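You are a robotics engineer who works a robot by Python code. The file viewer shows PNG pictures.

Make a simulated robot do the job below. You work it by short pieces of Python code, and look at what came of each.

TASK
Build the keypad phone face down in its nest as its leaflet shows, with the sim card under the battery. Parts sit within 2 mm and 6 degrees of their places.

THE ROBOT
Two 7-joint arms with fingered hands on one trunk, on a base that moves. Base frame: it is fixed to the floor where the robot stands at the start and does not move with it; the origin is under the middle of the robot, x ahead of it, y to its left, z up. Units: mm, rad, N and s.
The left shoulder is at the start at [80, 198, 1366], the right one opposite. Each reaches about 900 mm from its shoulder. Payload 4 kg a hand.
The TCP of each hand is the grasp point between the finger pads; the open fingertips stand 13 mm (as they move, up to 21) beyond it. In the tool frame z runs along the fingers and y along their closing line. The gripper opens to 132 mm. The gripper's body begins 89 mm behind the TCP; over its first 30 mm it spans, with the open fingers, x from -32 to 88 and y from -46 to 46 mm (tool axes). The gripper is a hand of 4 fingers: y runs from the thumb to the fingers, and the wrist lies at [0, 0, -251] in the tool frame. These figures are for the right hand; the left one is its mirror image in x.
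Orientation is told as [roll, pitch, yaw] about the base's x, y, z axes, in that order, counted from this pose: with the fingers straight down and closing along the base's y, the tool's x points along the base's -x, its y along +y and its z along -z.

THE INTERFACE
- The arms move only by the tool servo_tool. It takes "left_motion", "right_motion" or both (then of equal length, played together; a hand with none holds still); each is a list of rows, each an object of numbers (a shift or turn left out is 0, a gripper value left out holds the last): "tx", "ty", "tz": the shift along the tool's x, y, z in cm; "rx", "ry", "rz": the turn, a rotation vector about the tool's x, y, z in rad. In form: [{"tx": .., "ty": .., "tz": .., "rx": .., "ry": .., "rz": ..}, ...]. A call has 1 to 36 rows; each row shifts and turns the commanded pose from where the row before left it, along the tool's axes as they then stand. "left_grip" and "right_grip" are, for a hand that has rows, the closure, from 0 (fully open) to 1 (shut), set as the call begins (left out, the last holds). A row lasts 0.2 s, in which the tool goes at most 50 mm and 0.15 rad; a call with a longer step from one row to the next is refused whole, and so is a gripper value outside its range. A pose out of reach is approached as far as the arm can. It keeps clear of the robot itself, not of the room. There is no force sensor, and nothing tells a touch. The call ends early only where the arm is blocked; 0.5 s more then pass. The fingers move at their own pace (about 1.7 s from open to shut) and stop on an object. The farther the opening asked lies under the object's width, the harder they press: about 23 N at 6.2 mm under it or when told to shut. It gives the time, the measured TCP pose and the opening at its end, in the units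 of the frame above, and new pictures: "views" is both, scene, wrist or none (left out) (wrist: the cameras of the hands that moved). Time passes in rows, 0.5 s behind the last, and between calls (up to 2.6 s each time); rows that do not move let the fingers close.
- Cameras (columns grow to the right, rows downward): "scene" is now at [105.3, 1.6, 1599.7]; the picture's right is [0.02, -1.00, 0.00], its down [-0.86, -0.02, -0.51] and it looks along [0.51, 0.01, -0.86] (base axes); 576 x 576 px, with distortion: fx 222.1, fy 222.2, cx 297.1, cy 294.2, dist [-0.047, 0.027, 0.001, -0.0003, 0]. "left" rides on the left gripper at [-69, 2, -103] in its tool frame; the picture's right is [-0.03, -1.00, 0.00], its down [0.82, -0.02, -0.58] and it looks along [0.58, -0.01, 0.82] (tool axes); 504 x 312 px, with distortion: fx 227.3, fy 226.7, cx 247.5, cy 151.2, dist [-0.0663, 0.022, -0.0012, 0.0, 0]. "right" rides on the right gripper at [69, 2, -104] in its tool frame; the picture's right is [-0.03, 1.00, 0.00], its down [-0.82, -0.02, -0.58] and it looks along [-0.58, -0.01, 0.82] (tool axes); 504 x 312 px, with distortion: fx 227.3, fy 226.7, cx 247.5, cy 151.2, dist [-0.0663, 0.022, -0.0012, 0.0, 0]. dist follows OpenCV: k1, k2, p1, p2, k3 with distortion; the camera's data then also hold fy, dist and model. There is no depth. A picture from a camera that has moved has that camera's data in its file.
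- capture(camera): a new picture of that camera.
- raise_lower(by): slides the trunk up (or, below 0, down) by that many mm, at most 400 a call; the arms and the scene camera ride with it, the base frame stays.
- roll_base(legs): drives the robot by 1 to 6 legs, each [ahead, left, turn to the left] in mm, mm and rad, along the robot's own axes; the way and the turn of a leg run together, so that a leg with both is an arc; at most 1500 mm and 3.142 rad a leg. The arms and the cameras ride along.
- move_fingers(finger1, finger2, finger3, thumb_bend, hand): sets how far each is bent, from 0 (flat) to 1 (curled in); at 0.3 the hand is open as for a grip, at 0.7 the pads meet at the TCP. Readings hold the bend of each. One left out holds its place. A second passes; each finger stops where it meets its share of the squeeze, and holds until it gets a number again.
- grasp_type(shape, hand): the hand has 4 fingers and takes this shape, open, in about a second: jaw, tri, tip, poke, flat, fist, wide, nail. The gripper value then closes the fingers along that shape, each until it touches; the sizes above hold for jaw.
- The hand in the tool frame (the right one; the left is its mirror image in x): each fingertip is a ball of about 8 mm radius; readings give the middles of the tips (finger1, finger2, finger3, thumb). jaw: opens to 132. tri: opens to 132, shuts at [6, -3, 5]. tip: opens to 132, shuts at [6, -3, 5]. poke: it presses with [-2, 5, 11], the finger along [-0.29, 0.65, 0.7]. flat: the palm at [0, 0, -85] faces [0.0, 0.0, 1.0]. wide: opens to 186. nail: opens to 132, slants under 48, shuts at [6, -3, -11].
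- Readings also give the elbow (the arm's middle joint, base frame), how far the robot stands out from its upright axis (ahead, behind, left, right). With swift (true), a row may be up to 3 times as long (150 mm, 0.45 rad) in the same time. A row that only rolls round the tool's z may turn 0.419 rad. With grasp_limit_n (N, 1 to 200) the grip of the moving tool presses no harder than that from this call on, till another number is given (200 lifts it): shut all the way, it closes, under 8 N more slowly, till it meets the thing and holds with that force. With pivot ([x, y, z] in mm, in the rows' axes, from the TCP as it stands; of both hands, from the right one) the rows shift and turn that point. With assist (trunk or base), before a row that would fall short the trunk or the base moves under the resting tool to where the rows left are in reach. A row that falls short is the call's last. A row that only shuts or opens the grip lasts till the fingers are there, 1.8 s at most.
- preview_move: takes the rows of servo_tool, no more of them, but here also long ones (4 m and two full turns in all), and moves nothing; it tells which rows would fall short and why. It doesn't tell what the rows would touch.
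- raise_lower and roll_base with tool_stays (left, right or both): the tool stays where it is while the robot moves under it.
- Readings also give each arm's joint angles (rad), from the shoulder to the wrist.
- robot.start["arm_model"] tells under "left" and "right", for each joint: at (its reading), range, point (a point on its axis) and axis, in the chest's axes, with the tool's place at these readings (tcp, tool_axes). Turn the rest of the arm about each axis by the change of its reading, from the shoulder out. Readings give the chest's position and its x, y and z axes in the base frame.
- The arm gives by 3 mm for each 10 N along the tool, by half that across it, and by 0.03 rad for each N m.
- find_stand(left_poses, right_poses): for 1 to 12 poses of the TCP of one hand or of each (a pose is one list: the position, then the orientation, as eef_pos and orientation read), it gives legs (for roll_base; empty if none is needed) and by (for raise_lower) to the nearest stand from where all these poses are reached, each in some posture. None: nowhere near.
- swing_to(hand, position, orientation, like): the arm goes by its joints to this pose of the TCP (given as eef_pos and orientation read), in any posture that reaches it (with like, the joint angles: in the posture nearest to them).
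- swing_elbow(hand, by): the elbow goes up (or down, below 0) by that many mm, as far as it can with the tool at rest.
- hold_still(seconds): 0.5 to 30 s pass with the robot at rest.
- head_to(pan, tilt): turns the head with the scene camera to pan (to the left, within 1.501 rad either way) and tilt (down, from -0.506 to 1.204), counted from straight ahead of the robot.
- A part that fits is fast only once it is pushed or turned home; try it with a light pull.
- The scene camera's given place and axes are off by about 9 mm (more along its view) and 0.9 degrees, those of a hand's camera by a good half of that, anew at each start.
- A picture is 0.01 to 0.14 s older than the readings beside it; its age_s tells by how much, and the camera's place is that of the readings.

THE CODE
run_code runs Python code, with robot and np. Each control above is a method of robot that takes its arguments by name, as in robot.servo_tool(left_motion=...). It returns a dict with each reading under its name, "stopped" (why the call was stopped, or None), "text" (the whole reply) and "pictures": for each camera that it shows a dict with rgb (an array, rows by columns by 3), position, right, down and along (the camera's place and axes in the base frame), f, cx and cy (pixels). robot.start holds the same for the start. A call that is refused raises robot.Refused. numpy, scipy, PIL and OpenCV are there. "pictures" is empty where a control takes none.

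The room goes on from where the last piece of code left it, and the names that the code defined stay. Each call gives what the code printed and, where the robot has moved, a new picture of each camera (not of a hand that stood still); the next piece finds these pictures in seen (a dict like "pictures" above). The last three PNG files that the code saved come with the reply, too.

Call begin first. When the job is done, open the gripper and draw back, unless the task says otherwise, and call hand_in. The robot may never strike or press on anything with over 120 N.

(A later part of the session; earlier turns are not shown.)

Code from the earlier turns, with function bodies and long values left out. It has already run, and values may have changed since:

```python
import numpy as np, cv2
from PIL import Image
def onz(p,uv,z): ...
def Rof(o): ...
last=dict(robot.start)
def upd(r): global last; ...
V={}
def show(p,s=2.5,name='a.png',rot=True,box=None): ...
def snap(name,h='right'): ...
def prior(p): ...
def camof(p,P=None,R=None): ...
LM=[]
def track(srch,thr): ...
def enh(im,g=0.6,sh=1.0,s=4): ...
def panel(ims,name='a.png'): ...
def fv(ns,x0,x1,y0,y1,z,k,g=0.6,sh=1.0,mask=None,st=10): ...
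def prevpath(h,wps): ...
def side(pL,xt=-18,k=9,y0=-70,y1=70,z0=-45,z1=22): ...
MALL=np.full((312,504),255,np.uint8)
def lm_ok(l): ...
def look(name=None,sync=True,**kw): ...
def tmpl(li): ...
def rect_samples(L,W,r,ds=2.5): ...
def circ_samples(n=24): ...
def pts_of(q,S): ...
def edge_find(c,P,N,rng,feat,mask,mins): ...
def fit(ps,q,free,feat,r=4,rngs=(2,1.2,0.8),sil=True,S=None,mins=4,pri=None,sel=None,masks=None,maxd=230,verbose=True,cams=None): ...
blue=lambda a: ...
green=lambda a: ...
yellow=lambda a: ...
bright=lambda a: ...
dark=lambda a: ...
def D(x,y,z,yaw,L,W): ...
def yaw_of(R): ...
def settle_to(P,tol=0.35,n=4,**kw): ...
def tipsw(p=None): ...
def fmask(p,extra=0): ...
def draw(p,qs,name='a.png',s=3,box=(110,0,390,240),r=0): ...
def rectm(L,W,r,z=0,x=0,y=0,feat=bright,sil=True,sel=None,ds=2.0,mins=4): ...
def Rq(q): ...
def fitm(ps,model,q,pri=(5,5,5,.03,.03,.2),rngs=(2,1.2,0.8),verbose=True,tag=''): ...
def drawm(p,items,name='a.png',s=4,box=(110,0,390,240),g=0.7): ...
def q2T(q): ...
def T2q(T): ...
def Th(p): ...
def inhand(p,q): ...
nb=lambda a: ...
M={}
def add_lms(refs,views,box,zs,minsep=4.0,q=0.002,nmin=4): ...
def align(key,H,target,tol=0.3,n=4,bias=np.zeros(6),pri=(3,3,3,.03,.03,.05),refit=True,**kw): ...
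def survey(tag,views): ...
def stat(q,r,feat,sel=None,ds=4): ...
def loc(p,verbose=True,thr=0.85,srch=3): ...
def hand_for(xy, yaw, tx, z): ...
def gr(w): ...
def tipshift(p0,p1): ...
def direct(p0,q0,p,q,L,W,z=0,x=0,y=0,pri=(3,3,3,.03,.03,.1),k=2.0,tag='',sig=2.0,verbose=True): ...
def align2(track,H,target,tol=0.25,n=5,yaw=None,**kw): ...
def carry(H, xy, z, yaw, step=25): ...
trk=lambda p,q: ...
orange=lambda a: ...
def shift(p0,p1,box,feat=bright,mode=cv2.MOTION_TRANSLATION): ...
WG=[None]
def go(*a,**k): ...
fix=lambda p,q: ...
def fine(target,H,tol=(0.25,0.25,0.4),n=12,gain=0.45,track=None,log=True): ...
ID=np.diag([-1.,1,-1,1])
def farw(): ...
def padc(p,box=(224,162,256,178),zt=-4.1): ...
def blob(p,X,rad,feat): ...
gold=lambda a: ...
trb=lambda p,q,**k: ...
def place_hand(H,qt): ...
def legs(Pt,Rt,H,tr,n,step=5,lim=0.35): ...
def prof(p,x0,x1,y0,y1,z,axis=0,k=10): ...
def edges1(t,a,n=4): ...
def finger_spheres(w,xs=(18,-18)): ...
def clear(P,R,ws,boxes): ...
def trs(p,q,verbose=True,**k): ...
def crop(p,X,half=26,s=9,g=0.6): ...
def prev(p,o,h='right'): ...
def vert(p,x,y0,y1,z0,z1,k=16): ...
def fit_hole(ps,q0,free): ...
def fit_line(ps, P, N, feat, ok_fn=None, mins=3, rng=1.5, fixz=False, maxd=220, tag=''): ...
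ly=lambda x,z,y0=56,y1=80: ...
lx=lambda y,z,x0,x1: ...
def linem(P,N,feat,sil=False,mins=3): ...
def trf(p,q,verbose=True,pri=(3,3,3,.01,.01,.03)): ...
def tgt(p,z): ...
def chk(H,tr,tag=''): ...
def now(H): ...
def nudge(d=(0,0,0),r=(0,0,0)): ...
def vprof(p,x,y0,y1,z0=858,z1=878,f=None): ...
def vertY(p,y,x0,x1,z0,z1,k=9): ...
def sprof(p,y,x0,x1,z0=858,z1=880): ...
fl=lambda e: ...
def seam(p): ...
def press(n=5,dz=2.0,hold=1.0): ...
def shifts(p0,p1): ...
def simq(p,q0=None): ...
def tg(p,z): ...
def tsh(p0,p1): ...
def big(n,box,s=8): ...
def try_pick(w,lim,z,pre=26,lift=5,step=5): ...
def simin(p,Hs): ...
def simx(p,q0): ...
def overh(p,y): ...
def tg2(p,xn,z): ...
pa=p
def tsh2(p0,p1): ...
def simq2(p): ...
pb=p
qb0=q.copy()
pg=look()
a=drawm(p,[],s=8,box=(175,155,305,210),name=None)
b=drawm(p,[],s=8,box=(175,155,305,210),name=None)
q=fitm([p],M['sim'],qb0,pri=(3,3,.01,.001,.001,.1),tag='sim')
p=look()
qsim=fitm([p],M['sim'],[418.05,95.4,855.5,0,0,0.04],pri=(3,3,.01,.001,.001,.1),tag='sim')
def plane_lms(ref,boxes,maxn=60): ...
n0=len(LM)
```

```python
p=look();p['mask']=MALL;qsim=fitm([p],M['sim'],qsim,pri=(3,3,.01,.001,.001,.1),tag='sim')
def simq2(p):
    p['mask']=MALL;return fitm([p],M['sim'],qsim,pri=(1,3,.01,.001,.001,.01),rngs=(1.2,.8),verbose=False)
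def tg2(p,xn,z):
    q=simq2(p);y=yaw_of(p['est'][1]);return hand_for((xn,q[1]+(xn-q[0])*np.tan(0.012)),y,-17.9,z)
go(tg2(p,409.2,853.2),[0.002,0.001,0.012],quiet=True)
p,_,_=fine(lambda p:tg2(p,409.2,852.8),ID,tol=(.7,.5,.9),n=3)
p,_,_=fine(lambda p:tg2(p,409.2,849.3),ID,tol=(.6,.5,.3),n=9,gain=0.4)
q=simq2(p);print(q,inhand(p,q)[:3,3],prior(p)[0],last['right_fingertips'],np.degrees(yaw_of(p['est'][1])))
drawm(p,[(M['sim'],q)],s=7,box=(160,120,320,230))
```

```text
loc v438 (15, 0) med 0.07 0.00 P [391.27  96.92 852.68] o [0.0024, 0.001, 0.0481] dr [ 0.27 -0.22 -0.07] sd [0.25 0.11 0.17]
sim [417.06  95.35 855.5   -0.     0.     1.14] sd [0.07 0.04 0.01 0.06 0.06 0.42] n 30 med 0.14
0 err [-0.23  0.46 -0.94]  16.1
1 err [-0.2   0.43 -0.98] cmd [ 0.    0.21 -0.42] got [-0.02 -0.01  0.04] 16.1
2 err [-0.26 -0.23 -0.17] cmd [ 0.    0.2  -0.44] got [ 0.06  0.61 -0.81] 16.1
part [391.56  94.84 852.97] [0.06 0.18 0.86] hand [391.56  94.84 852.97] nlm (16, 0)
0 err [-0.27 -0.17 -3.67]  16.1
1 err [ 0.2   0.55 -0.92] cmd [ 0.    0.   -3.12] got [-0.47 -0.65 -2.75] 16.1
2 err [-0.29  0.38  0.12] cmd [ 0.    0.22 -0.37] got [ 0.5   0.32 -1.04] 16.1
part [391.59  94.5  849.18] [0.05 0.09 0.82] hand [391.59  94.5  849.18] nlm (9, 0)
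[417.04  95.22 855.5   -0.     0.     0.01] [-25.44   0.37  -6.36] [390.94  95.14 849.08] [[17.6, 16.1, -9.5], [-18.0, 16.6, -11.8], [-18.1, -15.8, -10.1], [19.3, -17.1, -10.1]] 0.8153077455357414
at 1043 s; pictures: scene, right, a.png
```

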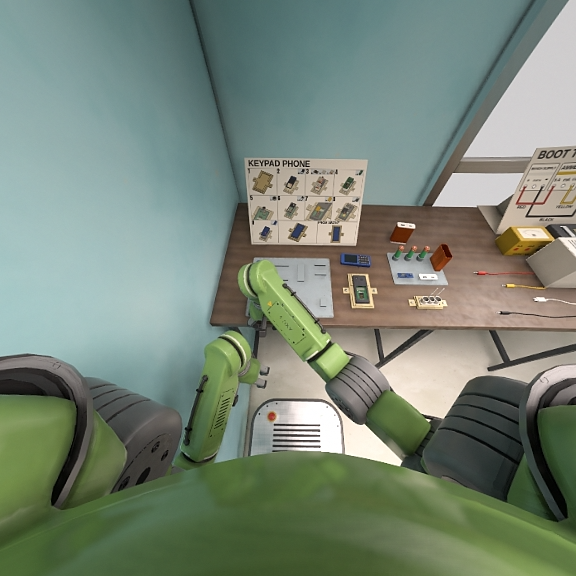

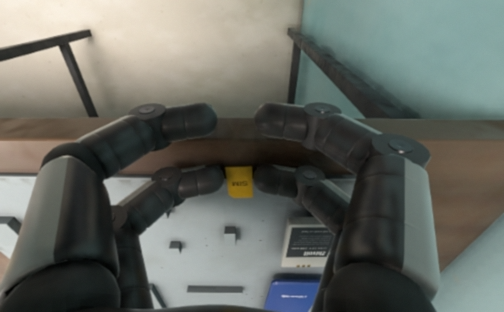

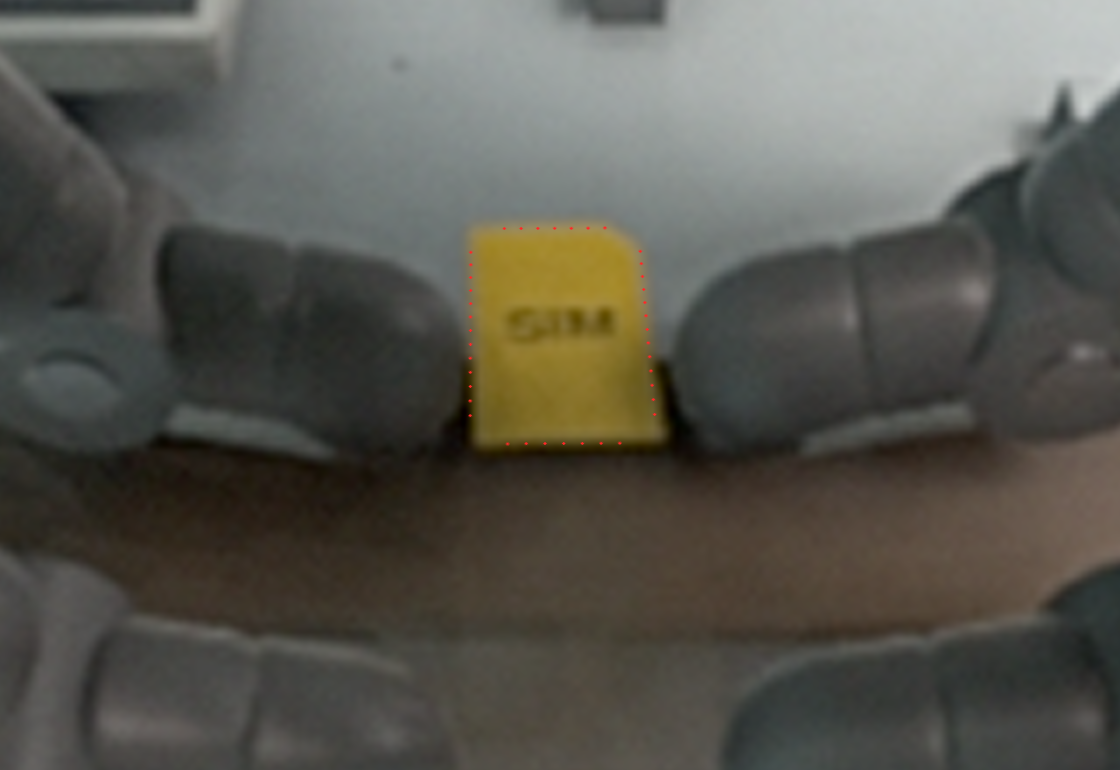

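```python
pb=p;qb0=q.copy()
go(d=[0,0,0],grip=gr(6.5),pad=10,grasp_limit_n=2);print(last['right_fingertips'])
pg=look();print(shift(pb,pg,(231,176,249,192)));a=drawm(pg,[],s=8,box=(175,155,305,210),name=None)
Image.fromarray(np.vstack([drawm(pb,[],s=8,box=(175,155,305,210),name=None),a])).save('a.png')
```

```text
r cmd [391.59  94.5  849.18] err [-0.39  0.3   0.62] mrad [-1.  0.  1.] w 8.6
[[18.1, 12.5, -11.0], [-17.9, 11.7, -9.6], [-17.8, -12.3, -10.4], [19.4, -11.3, -10.7]]
loc v445 (9, 0) med 0.12 0.00 P [391.56  94.38 849.73] o [0.001, 0.001, 0.0143] dr [ 0.63 -0.66  0.18] sd [0.29 0.11 0.2 ]
[ 0.4  -0.38  0.82]
at 1047 s; pictures: scene, right, a.png
```

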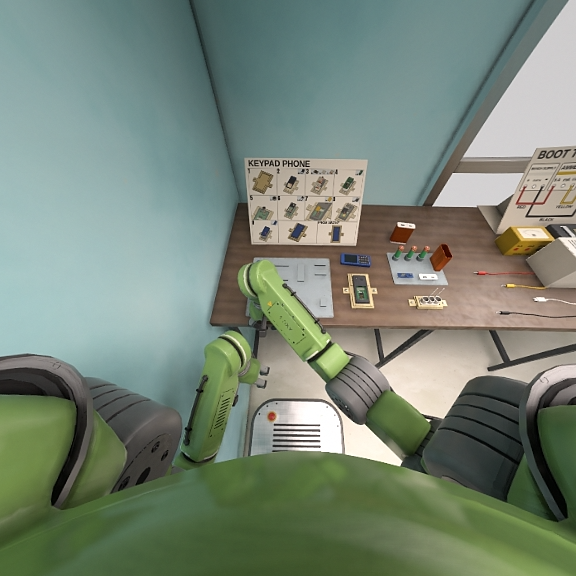

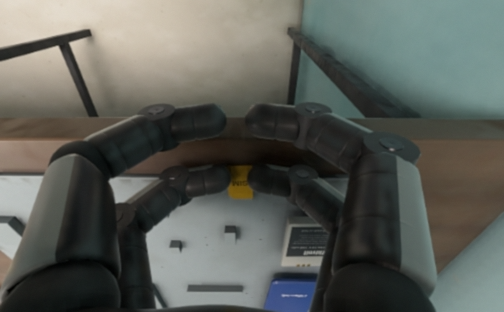

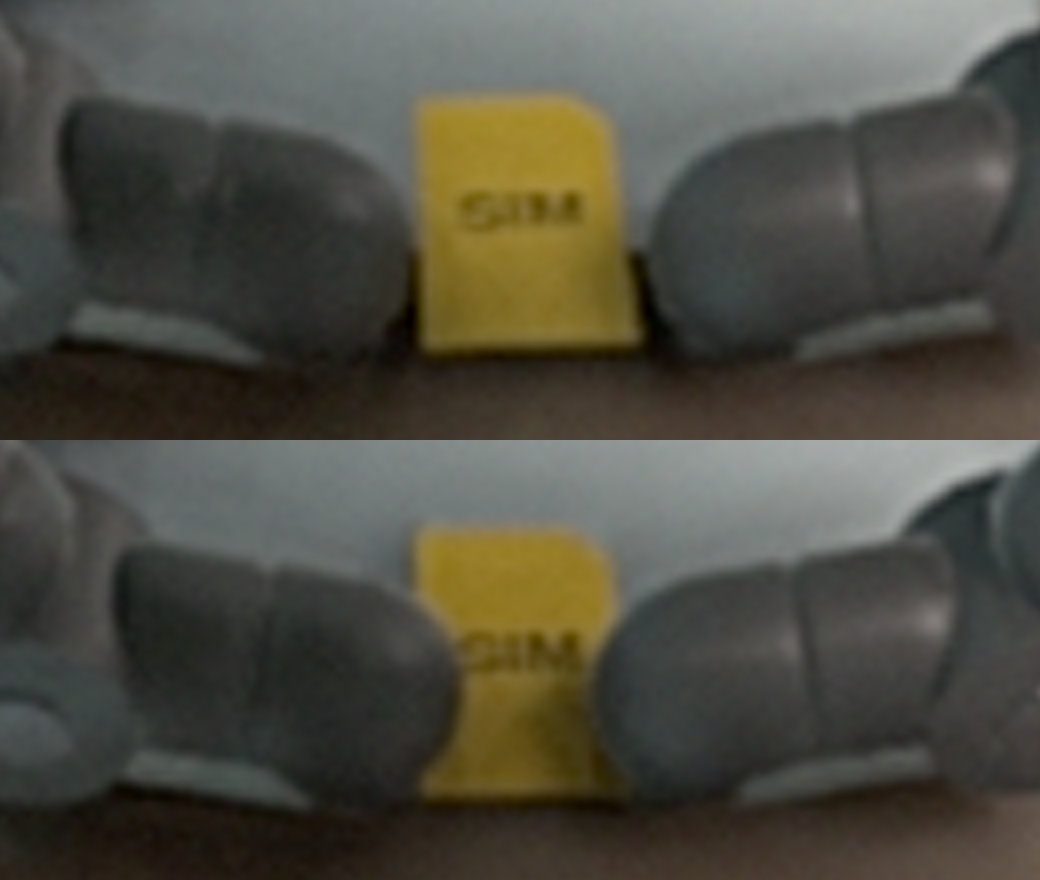

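```python
go(d=[0,0,4],step=1.5);print(last['right_fingertips'])
p=look();print(shift(pg,p,(231,176,249,192)))
Image.fromarray(np.vstack([drawm(k,[],s=8,box=(175,155,305,210),name=None) for k in(pg,p)])).save('a.png')
```

```text
r cmd [391.56  94.38 853.73] err [-1.06  0.02  0.27] mrad [-1.  3.  1.] w 8.9
[[18.1, 12.5, -11.0], [-18.4, 10.7, -12.7], [-17.9, -12.5, -12.1], [19.4, -11.3, -10.7]]
loc v446 (12, 0) med 0.13 0.00 P [391.44  94.44 853.23] o [0.0007, 0.0036, 0.0138] dr [ 0.9   0.04 -0.08] sd [0.3  0.12 0.21]
[-1.48  0.55  0.96]
at 1049 s; pictures: scene, right, a.png
```

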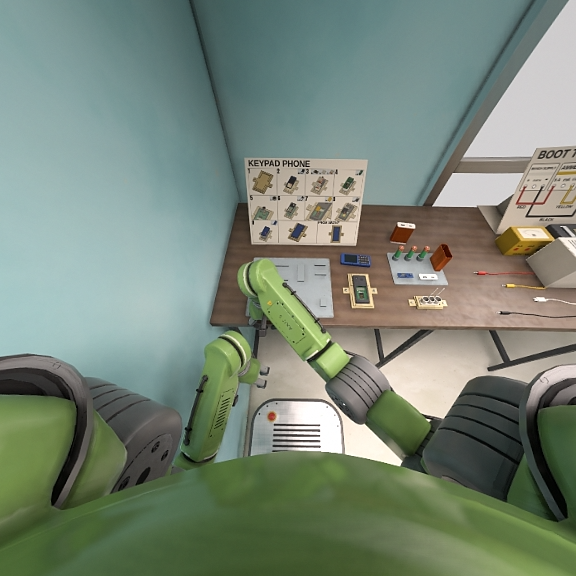

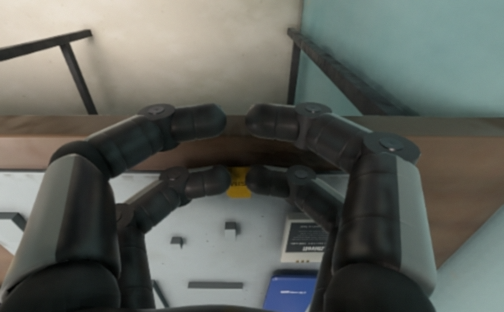

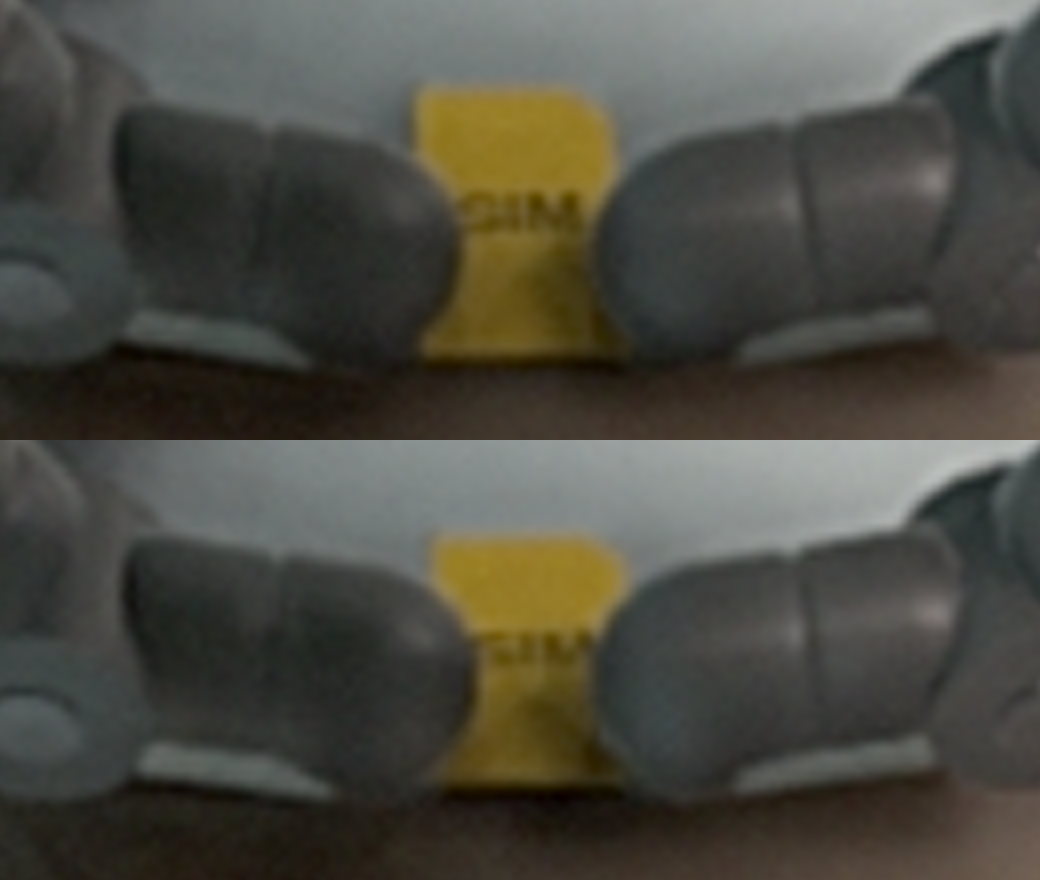

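```python
WG[0]=8.9
pl=p
SB=(231,174,247,192)
def simchk(tag=''):
    p=snap('t');p['est']=prior(p);s=shift(pl,p,SB,lambda a:np.log(a[...,:2].mean(2)+8)*60);print(tag,s,last['right_width']);return p,s
go(d=[0,0,6],step=2,quiet=True);simchk('up')
for d in([3,-4,0],[-3,4,0]): go(d=d,step=4,quiet=True);simchk(str(d))
upd(robot.hold_still(seconds=3));p,s=simchk('wait')
Rp=Rof([0,0.26,0]);Pp=np.array([486.5,-212.35,870.6])-Rp@np.array([-17.9,0,-4.6]);print(Pp)
print(prev(Pp+[0,0,15],[0,0.26,0]));print(prev(Pp,[0,0.26,0]))
drawm(p,[],s=8,box=(175,155,305,210))
```

```text
up [ 1.47 -0.71  0.99] 8.9
[3, -4, 0] [ 1.5  -0.74  0.99] 8.9
[-3, 4, 0] [ 1.47 -0.7   0.99] 8.9
wait [ 1.51 -0.71  0.99] 8.9
[ 468.02 -212.35  870.76]
every row is in reach
right fingertips at the last pose, as now bent (base frame): [[453.0, -201.0, 900.0], [487.0, -201.0, 891.0], [487.0, -225.0, 891.0], [452.0, -225.0, 901.0]]
every row is in reach
right fingertips at the last pose, as now bent (base frame): [[453.0, -200.0, 885.0], [488.0, -201.0, 876.0], [488.0, -225.0, 876.0], [452.0, -224.0, 885.0]]
at 1056 s; pictures: scene, right, a.png
```

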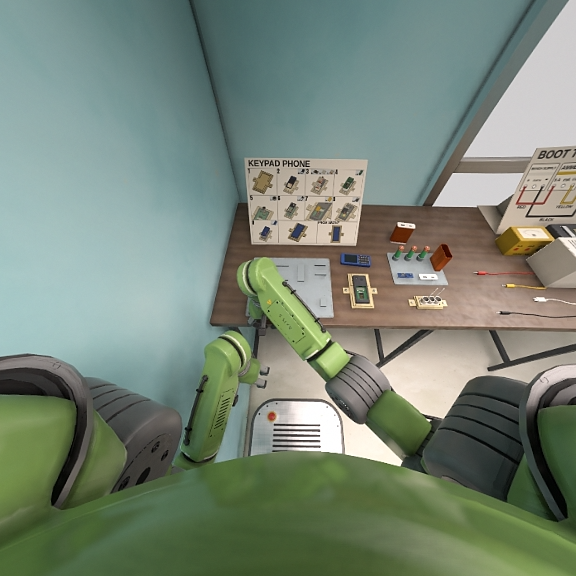

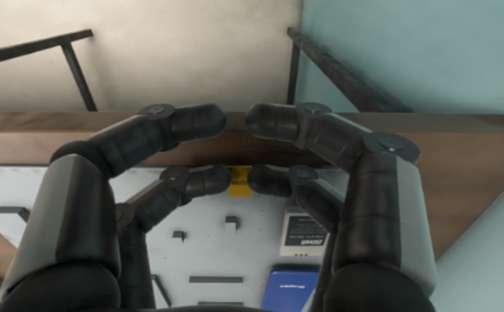

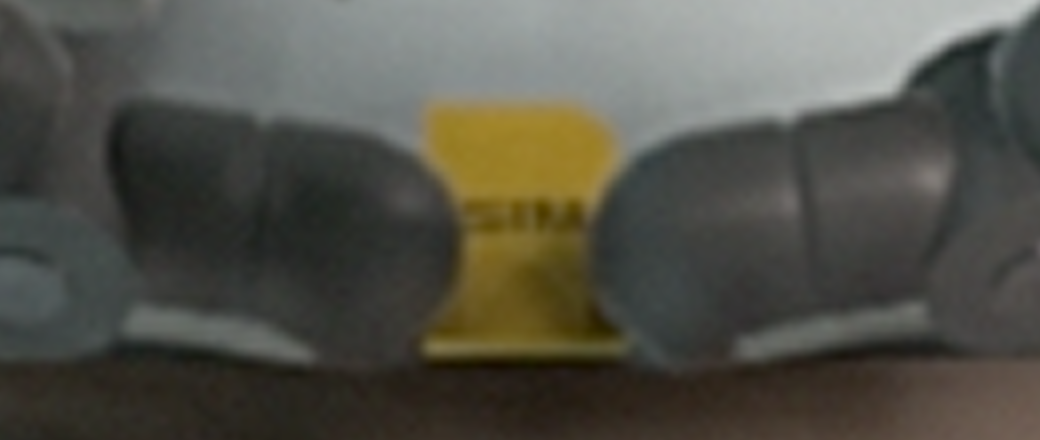

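```python
pl=p
go([400,85,868],step=3,quiet=True);simchk('a')
for i,(P,o) in enumerate([([425,40,870],[0,0,0]),([440,-30,872],[0,0.03,0]),([450,-100,880],[0,0.1,0]),([460,-160,888],[0,0.2,0]),([468,-212.3,886],[0,0.26,0])]):
    go(P,o,step=6,rstep=0.02,quiet=True);p,s=simchk(str(i))
    if not np.hypot(s[0],s[1])<1.2: print('moved');break
p=look();drawm(p,[],s=6,box=(150,90,330,230))
```

```text
a [-0.32 -0.02  0.99] 8.9
0 [-0.5  -0.07  0.99] 8.9
1 [-0.92  0.04  0.98] 8.9
2 [-6.65  5.17  0.78] 8.9
moved
loc v447 (2, 10) med 0.43 0.06 P [448.69 -99.39 880.03] o [0.0019, 0.0976, -0.0026] dr [0.18 0.69 0.13] sd [0.23 0.13 0.22]
at 1067 s; pictures: scene, right, a.png
```

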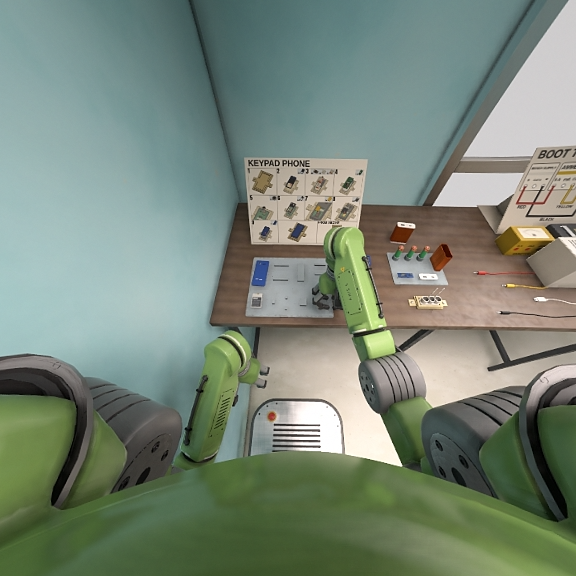

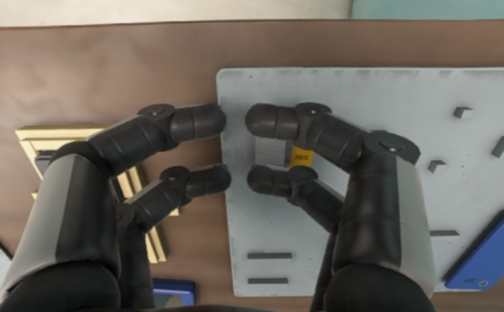

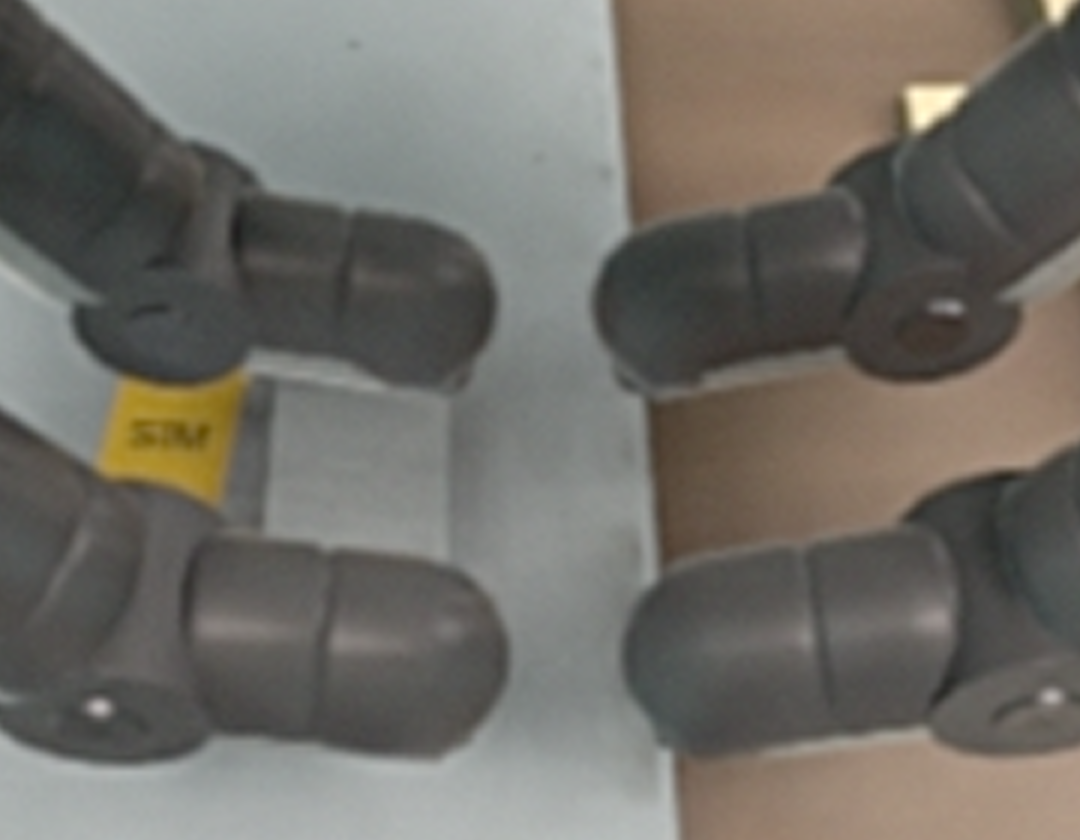

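```python
WG[0]=None
go([450,-70,895],[0,0.05,0],grip=gr(40),quiet=True,grasp_limit_n=200,pad=2)
go([455,-60,885],[0,0.05,0],quiet=True);p=look()
panel([fv([p['name']],405,520,-120,0,854.9,8,mask=MALL)])
```

```text
loc v448 (1, 7) med 0.31 0.05 P [455.33 -59.69 884.56] o [0.0018, 0.0506, -0.0029] dr [-0.33  0.05 -0.28] sd [0.46 0.2  0.38]
at 1070 s; pictures: scene, right, a.png
```

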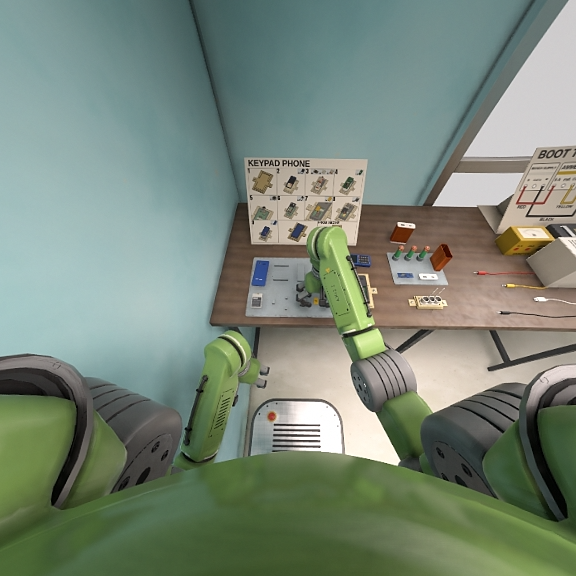

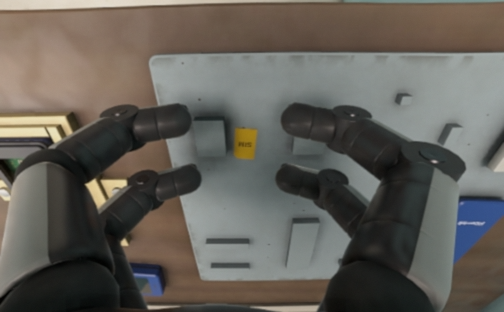

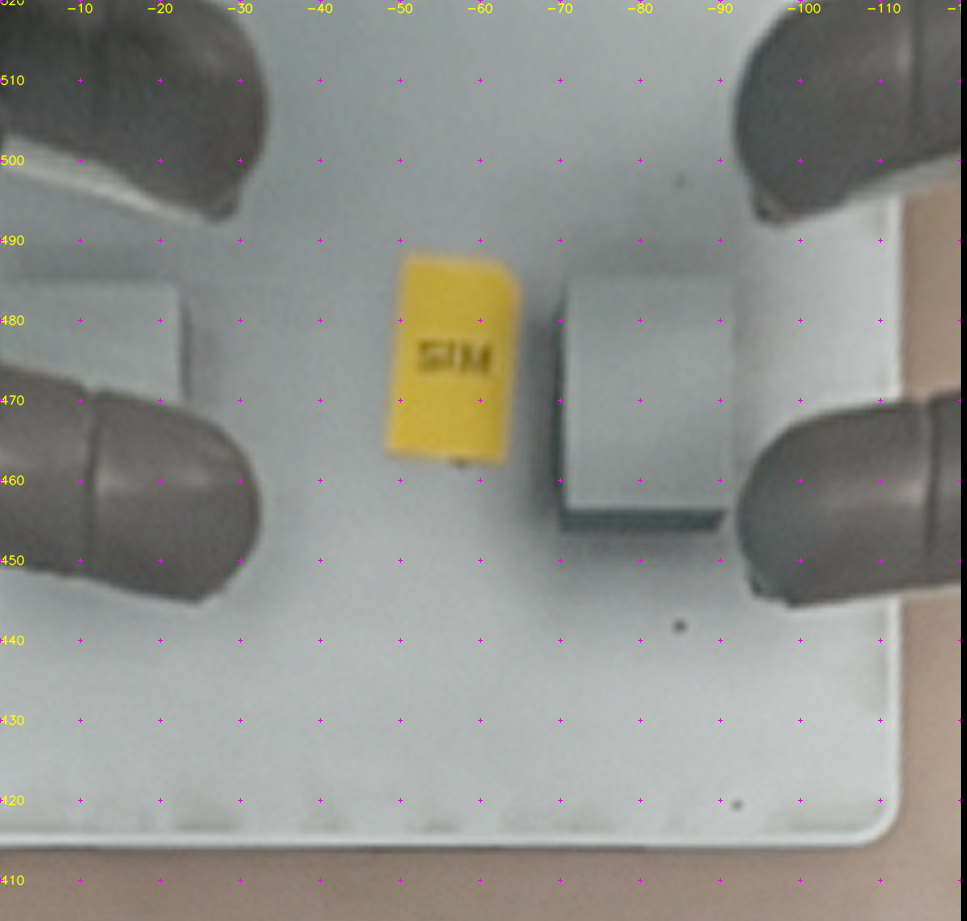

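```python
qsim=fitm([p],M['sim'],[475.2,-56.6,855.2,0,0,-0.08],pri=(3,3,.01,.001,.001,.1),tag='sim')
go([470,-70,895],[0,0,-0.8],quiet=True);go([466,-74.6,895],[0,0,-1.571],quiet=True,grip=gr(36))
print(last['right_fingertips'],last['right_bend'])
r=upd(robot.move_fingers(finger2=1.0,hand='right'));upd(robot.hold_still(seconds=0.7));print(last['right_fingertips'],last['right_bend'],last['right_shape'])
p=look();show(p,2.2)
```

```text
sim [474.78 -56.78 855.2   -0.     0.01  -5.43] sd [0.05 0.04 0.01 0.06 0.06 0.35] n 40 med 0.09
[[17.9, 25.3, -10.8], [-18.2, 26.9, -11.3], [-18.0, -27.0, -10.5], [18.9, -26.9, -10.8]] [0.63, 0.63, 0.63, 0.48]
[[17.9, 25.3, -10.8], [-18.5, -15.3, -37.6], [-18.0, -27.0, -10.5], [18.9, -26.9, -10.8]] [0.63, 0.95, 0.63, 0.43] fingers
loc v449 (4, 20) med 0.30 0.04 P [466.15 -75.3  895.23] o [0.0001, -0.0053, -1.5621] dr [ 0.04 -0.5  -0.34] sd [0.11 0.19 0.23]
at 1076 s; pictures: scene, right, a.png
```

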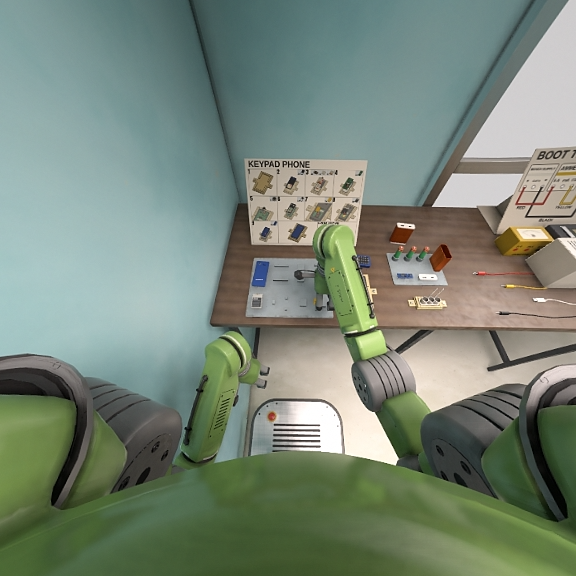

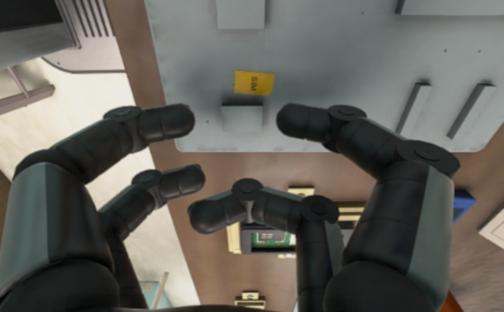

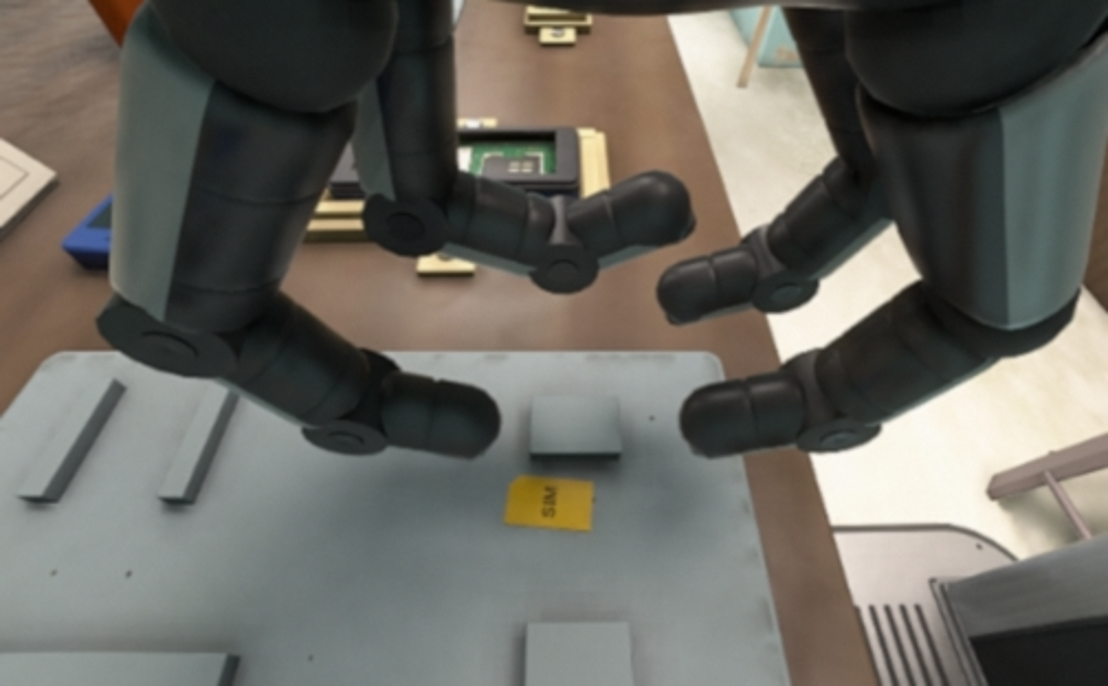

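```python
def simq3(p,q0,rngs=(2,1.2,.9),verbose=False):
    p['mask']=fmask(p,-2);return fitm([p],M['sim'],q0,pri=(3,3,.01,.001,.001,.1),rngs=rngs,tag='sim',verbose=verbose)
def tg3(p,z):
    q=simq3(p,qsim);return np.array([q[0]-5.0,q[1]-0.3-18.0,z])
go([469.8,-75,866],quiet=True)
p,_,_=fine(lambda p:tg3(p,856),ID,tol=(.8,.6,.8),n=3)
go(d=[0,0,850.8-p['est'][0][2]],step=1,quiet=True);p=look(sync=False);q=simq3(p,qsim,verbose=True);print(inhand(p,q)[:3,3],last['right_fingertips'])
go(d=[-22,0,0],step=2,quiet=True);p=look(sync=False)
q0=q.copy();q0[0]=p['est'][0][0]+8.6;q0[5]*=0.5;q=simq3(p,q0,(3,1.5,.9),True);print(inhand(p,q)[:3,3],last['right_fingertips'])
drawm(p,[(M['sim'],q)],s=6,box=(150,70,335,210))
```

```text
0 err [  1.23   0.23 -10.47]  38.6
1 err [ 0.31  0.5  -1.38] cmd [ 1.05  0.   -8.9 ] got [ 0.95 -0.23 -9.09] 38.6
2 err [ 0.52  0.24 -0.16] cmd [ 0.    0.22 -1.17] got [-0.35 -0.03 -1.22] 38.6
part [469.89 -75.22 856.16] [  0.01  -0.28 -89.53] hand [469.89 -75.22 856.16] nlm (2, 16)
loc v453 (1, 12) med 0.44 0.12 P [470.31 -74.45 851.13] o [0.0003, -0.0052, -1.562] dr [ 0.23 -0.42  0.58] sd [0.19 0.36 0.32]
sim [475.19 -56.56 855.2   -0.03   0.01  -5.65] sd [0.04 0.03 0.01 0.06 0.06 0.27] n 36 med 0.13
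[17.83  5.04 -4.16] [[17.9, 25.3, -10.8], [-18.3, -20.8, -44.4], [-17.9, -26.3, -11.1], [18.9, -26.9, -10.8]]
loc v454 (2, 17) med 0.35 0.07 P [448.22 -74.81 851.18] o [0.0001, -0.0047, -1.5621] dr [ 0.28 -0.14  0.09] sd [0.07 0.22 0.15]
sim [457.27 -57.12 855.2   -0.05   0.01  -0.61] sd [0.05 0.03 0.01 0.06 0.06 0.26] n 33 med 0.09
[17.59  9.2  -4.1 ] [[17.9, 25.3, -10.8], [-18.3, -20.8, -44.4], [-17.9, -26.3, -11.1], [18.9, -26.9, -10.8]]
at 1085 s; pictures: scene, right, a.png
```

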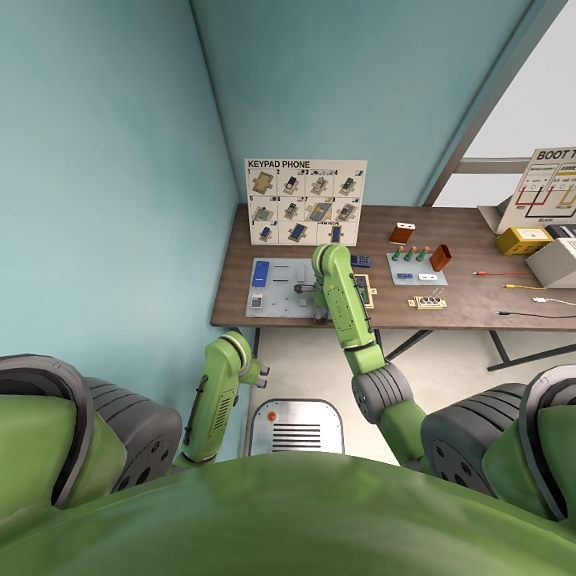

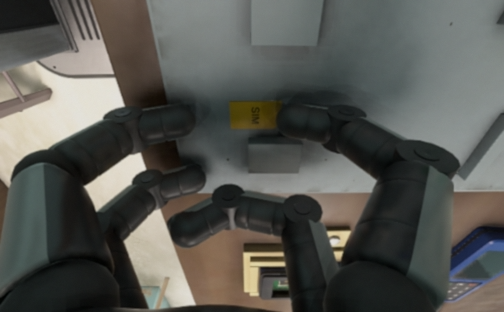

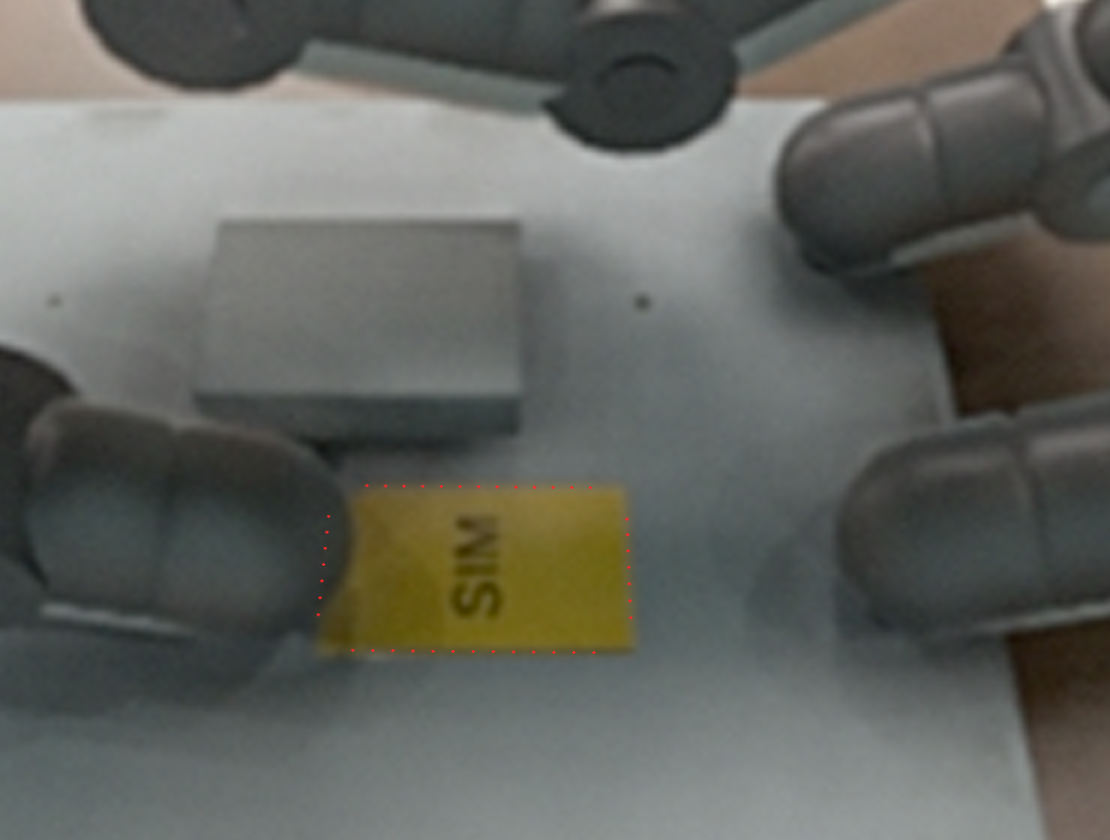

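```python
def overh2(p,y):
    t,g=prof(p,398,416,y-5,y+5,855.2);a=edges1(t,np.log(g.mean(1)+1)*100,1)[0][0]
    t,g=prof(p,408,422,y+14,y+34,854.45);b=edges1(t,np.log(g.mean(1)+1)*100,1)[0][0];print('sim end',a,'mat',b,'overhang %.1f'%(b-a));return b-a
for dx in(-18,-16):
    go(d=[dx,0,0],step=2,quiet=True);p=look(sync=False);q0=q.copy();q0[0]=p['est'][0][0]+9.1;q=simq3(p,q0,(2,1.2,.9),True);print(inhand(p,q)[:3,3])
o=overh2(p,q[1])
for i in range(3):
    if o>8.5: break
    go(d=[-min(3,(9.1-o)*0.85),0,0],step=1,quiet=True);p=look(sync=False);o=overh2(p,q[1])
go(d=[1.5,0,0],step=1.5,quiet=True);go(d=[0,0,20],step=3,quiet=True);p=look();overh2(p,q[1]);ptop=p
drawm(p,[],s=6,box=(150,50,335,190))
```

```text
loc v455 (4, 14) med 0.20 0.06 P [430.49 -74.59 851.48] o [0.0007, -0.0048, -1.5632] dr [-0.39  0.08  0.03] sd [0.07 0.24 0.2 ]
sim [439.52 -57.   855.2   -0.06   0.01  -0.12] sd [0.05 0.03 0.01 0.06 0.06 0.24] n 33 med 0.06
[17.51  9.17 -3.8 ]
loc v456 (0, 13) med 0.00 0.12 P [414.36 -74.93 851.2 ] o [0.0017, -0.0046, -1.5638] dr [ 0.09 -0.27  0.26] sd [0.09 0.4  0.39]
sim [422.35 -57.09 855.2   -0.08   0.01   1.61] sd [0.05 0.03 0.01 0.06 0.06 0.27] n 33 med 0.07
[17.76  8.11 -4.07]
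sim end 410.4 mat 414.8 overhang 4.4
loc v457 (0, 12) med 0.00 0.13 P [411.19 -74.28 851.54] o [0.0019, -0.0044, -1.5626] dr [ 0.31  0.02 -0.04] sd [0.08 0.41 0.39]
sim end 407.2 mat 414.7 overhang 7.5
loc v458 (0, 13) med 0.00 0.13 P [409.87 -74.13 851.35] o [0.0018, -0.0053, -1.5628] dr [ 0.06 -0.19  0.18] sd [0.08 0.41 0.39]
sim end 406.0 mat 414.8 overhang 8.8
loc v459 (2, 13) med 0.69 0.07 P [411.08 -75.43 871.1 ] o [0.0007, -0.0054, -1.5621] dr [-0.04  0.32  0.28] sd [0.09 0.29 0.31]
sim end 405.9 mat 414.7 overhang 8.8
at 1096 s; pictures: scene, right, a.png
```

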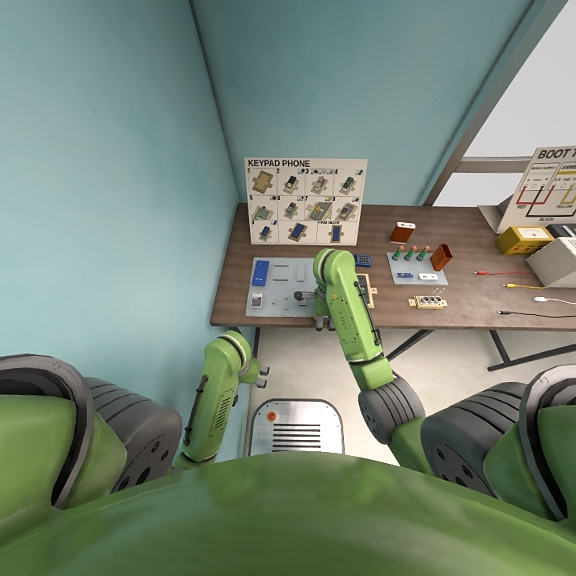

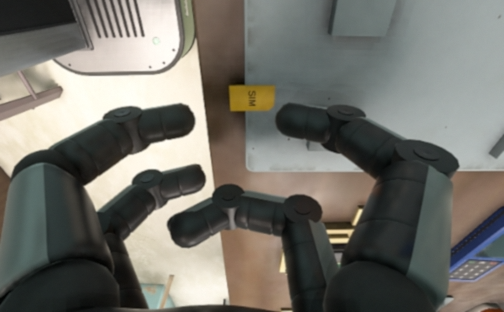

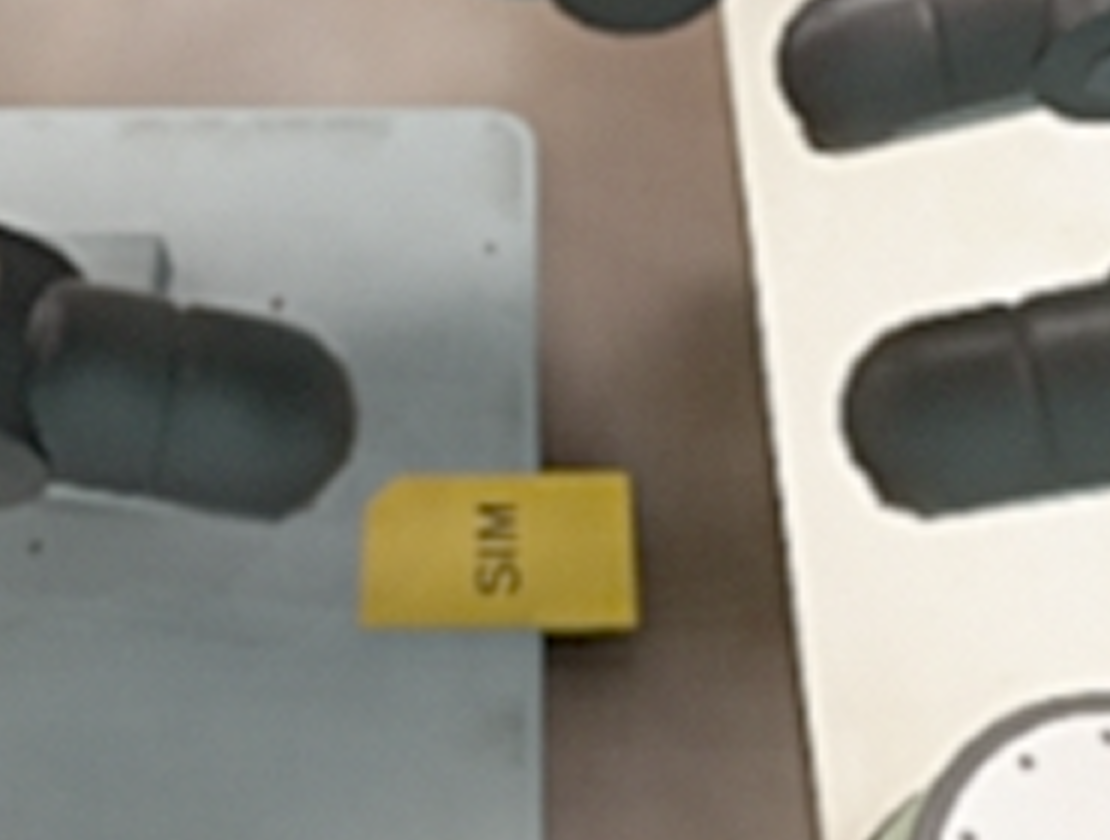

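```python
qsim=simq3(ptop,np.array([418.4,-57.1,855.2,0,0,0.015]),verbose=True)
go(d=[0,0,22],quiet=True)
upd(robot.grasp_type(shape='nail',hand='right'))
go([410,-65,893],[0,0,-0.8],quiet=True,grip=gr(15.5),grasp_limit_n=200);go(hand_for((409,-57.2),0.015,-18,885),[0,0,0.015],pad=3);go(d=[0,0,-24])
print(last['right_fingertips'],last['right_shape'])
p=look();pa=p
n0=len(LM);plane_lms(pa,[(452,483,-92,-68,860.6),(452,480,-25,2,860.6),(417,520,-110,30,854.6)]);SL2=(n0,len(LM))
p['mask']=MALL;q=fitm([p],M['sim'],[418.4,-57.1,855.2,0,0,0.015],pri=(3,3,.01,.001,.001,.1),tag='sim');drawm(p,[(M['sim'],q)])
```

```text
sim [418.75 -57.01 855.2   -0.01   0.     0.3 ] sd [0.06 0.05 0.01 0.06 0.06 0.5 ] n 25 med 0.07
r cmd [391.   -57.47 885.  ] err [-0.4   0.47  0.8 ] mrad [ 0. -1. -6.] w 16.2
r cmd [391.   -57.47 861.  ] err [ 0.3   1.97 -0.1 ] mrad [ 0. -3. -8.] w 16.2
[[18.0, 16.4, -10.8], [-17.6, 16.3, -10.7], [-18.3, -16.0, -11.0], [19.0, -16.0, -11.0]] nail
loc v460 (0, 4) med 0.00 0.05 P [391.02 -55.85 861.23] o [-0.0003, -0.0029, 0.0075] dr [ 0.    0.01 -0.  ] sd [0.55 0.31 0.49]
added 20
sim [418.33 -57.07 855.2    0.     0.     0.01] sd [0.07 0.05 0.01 0.06 0.06 0.57] n 26 med 0.09
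at 1104 s; pictures: scene, right, a.png
```

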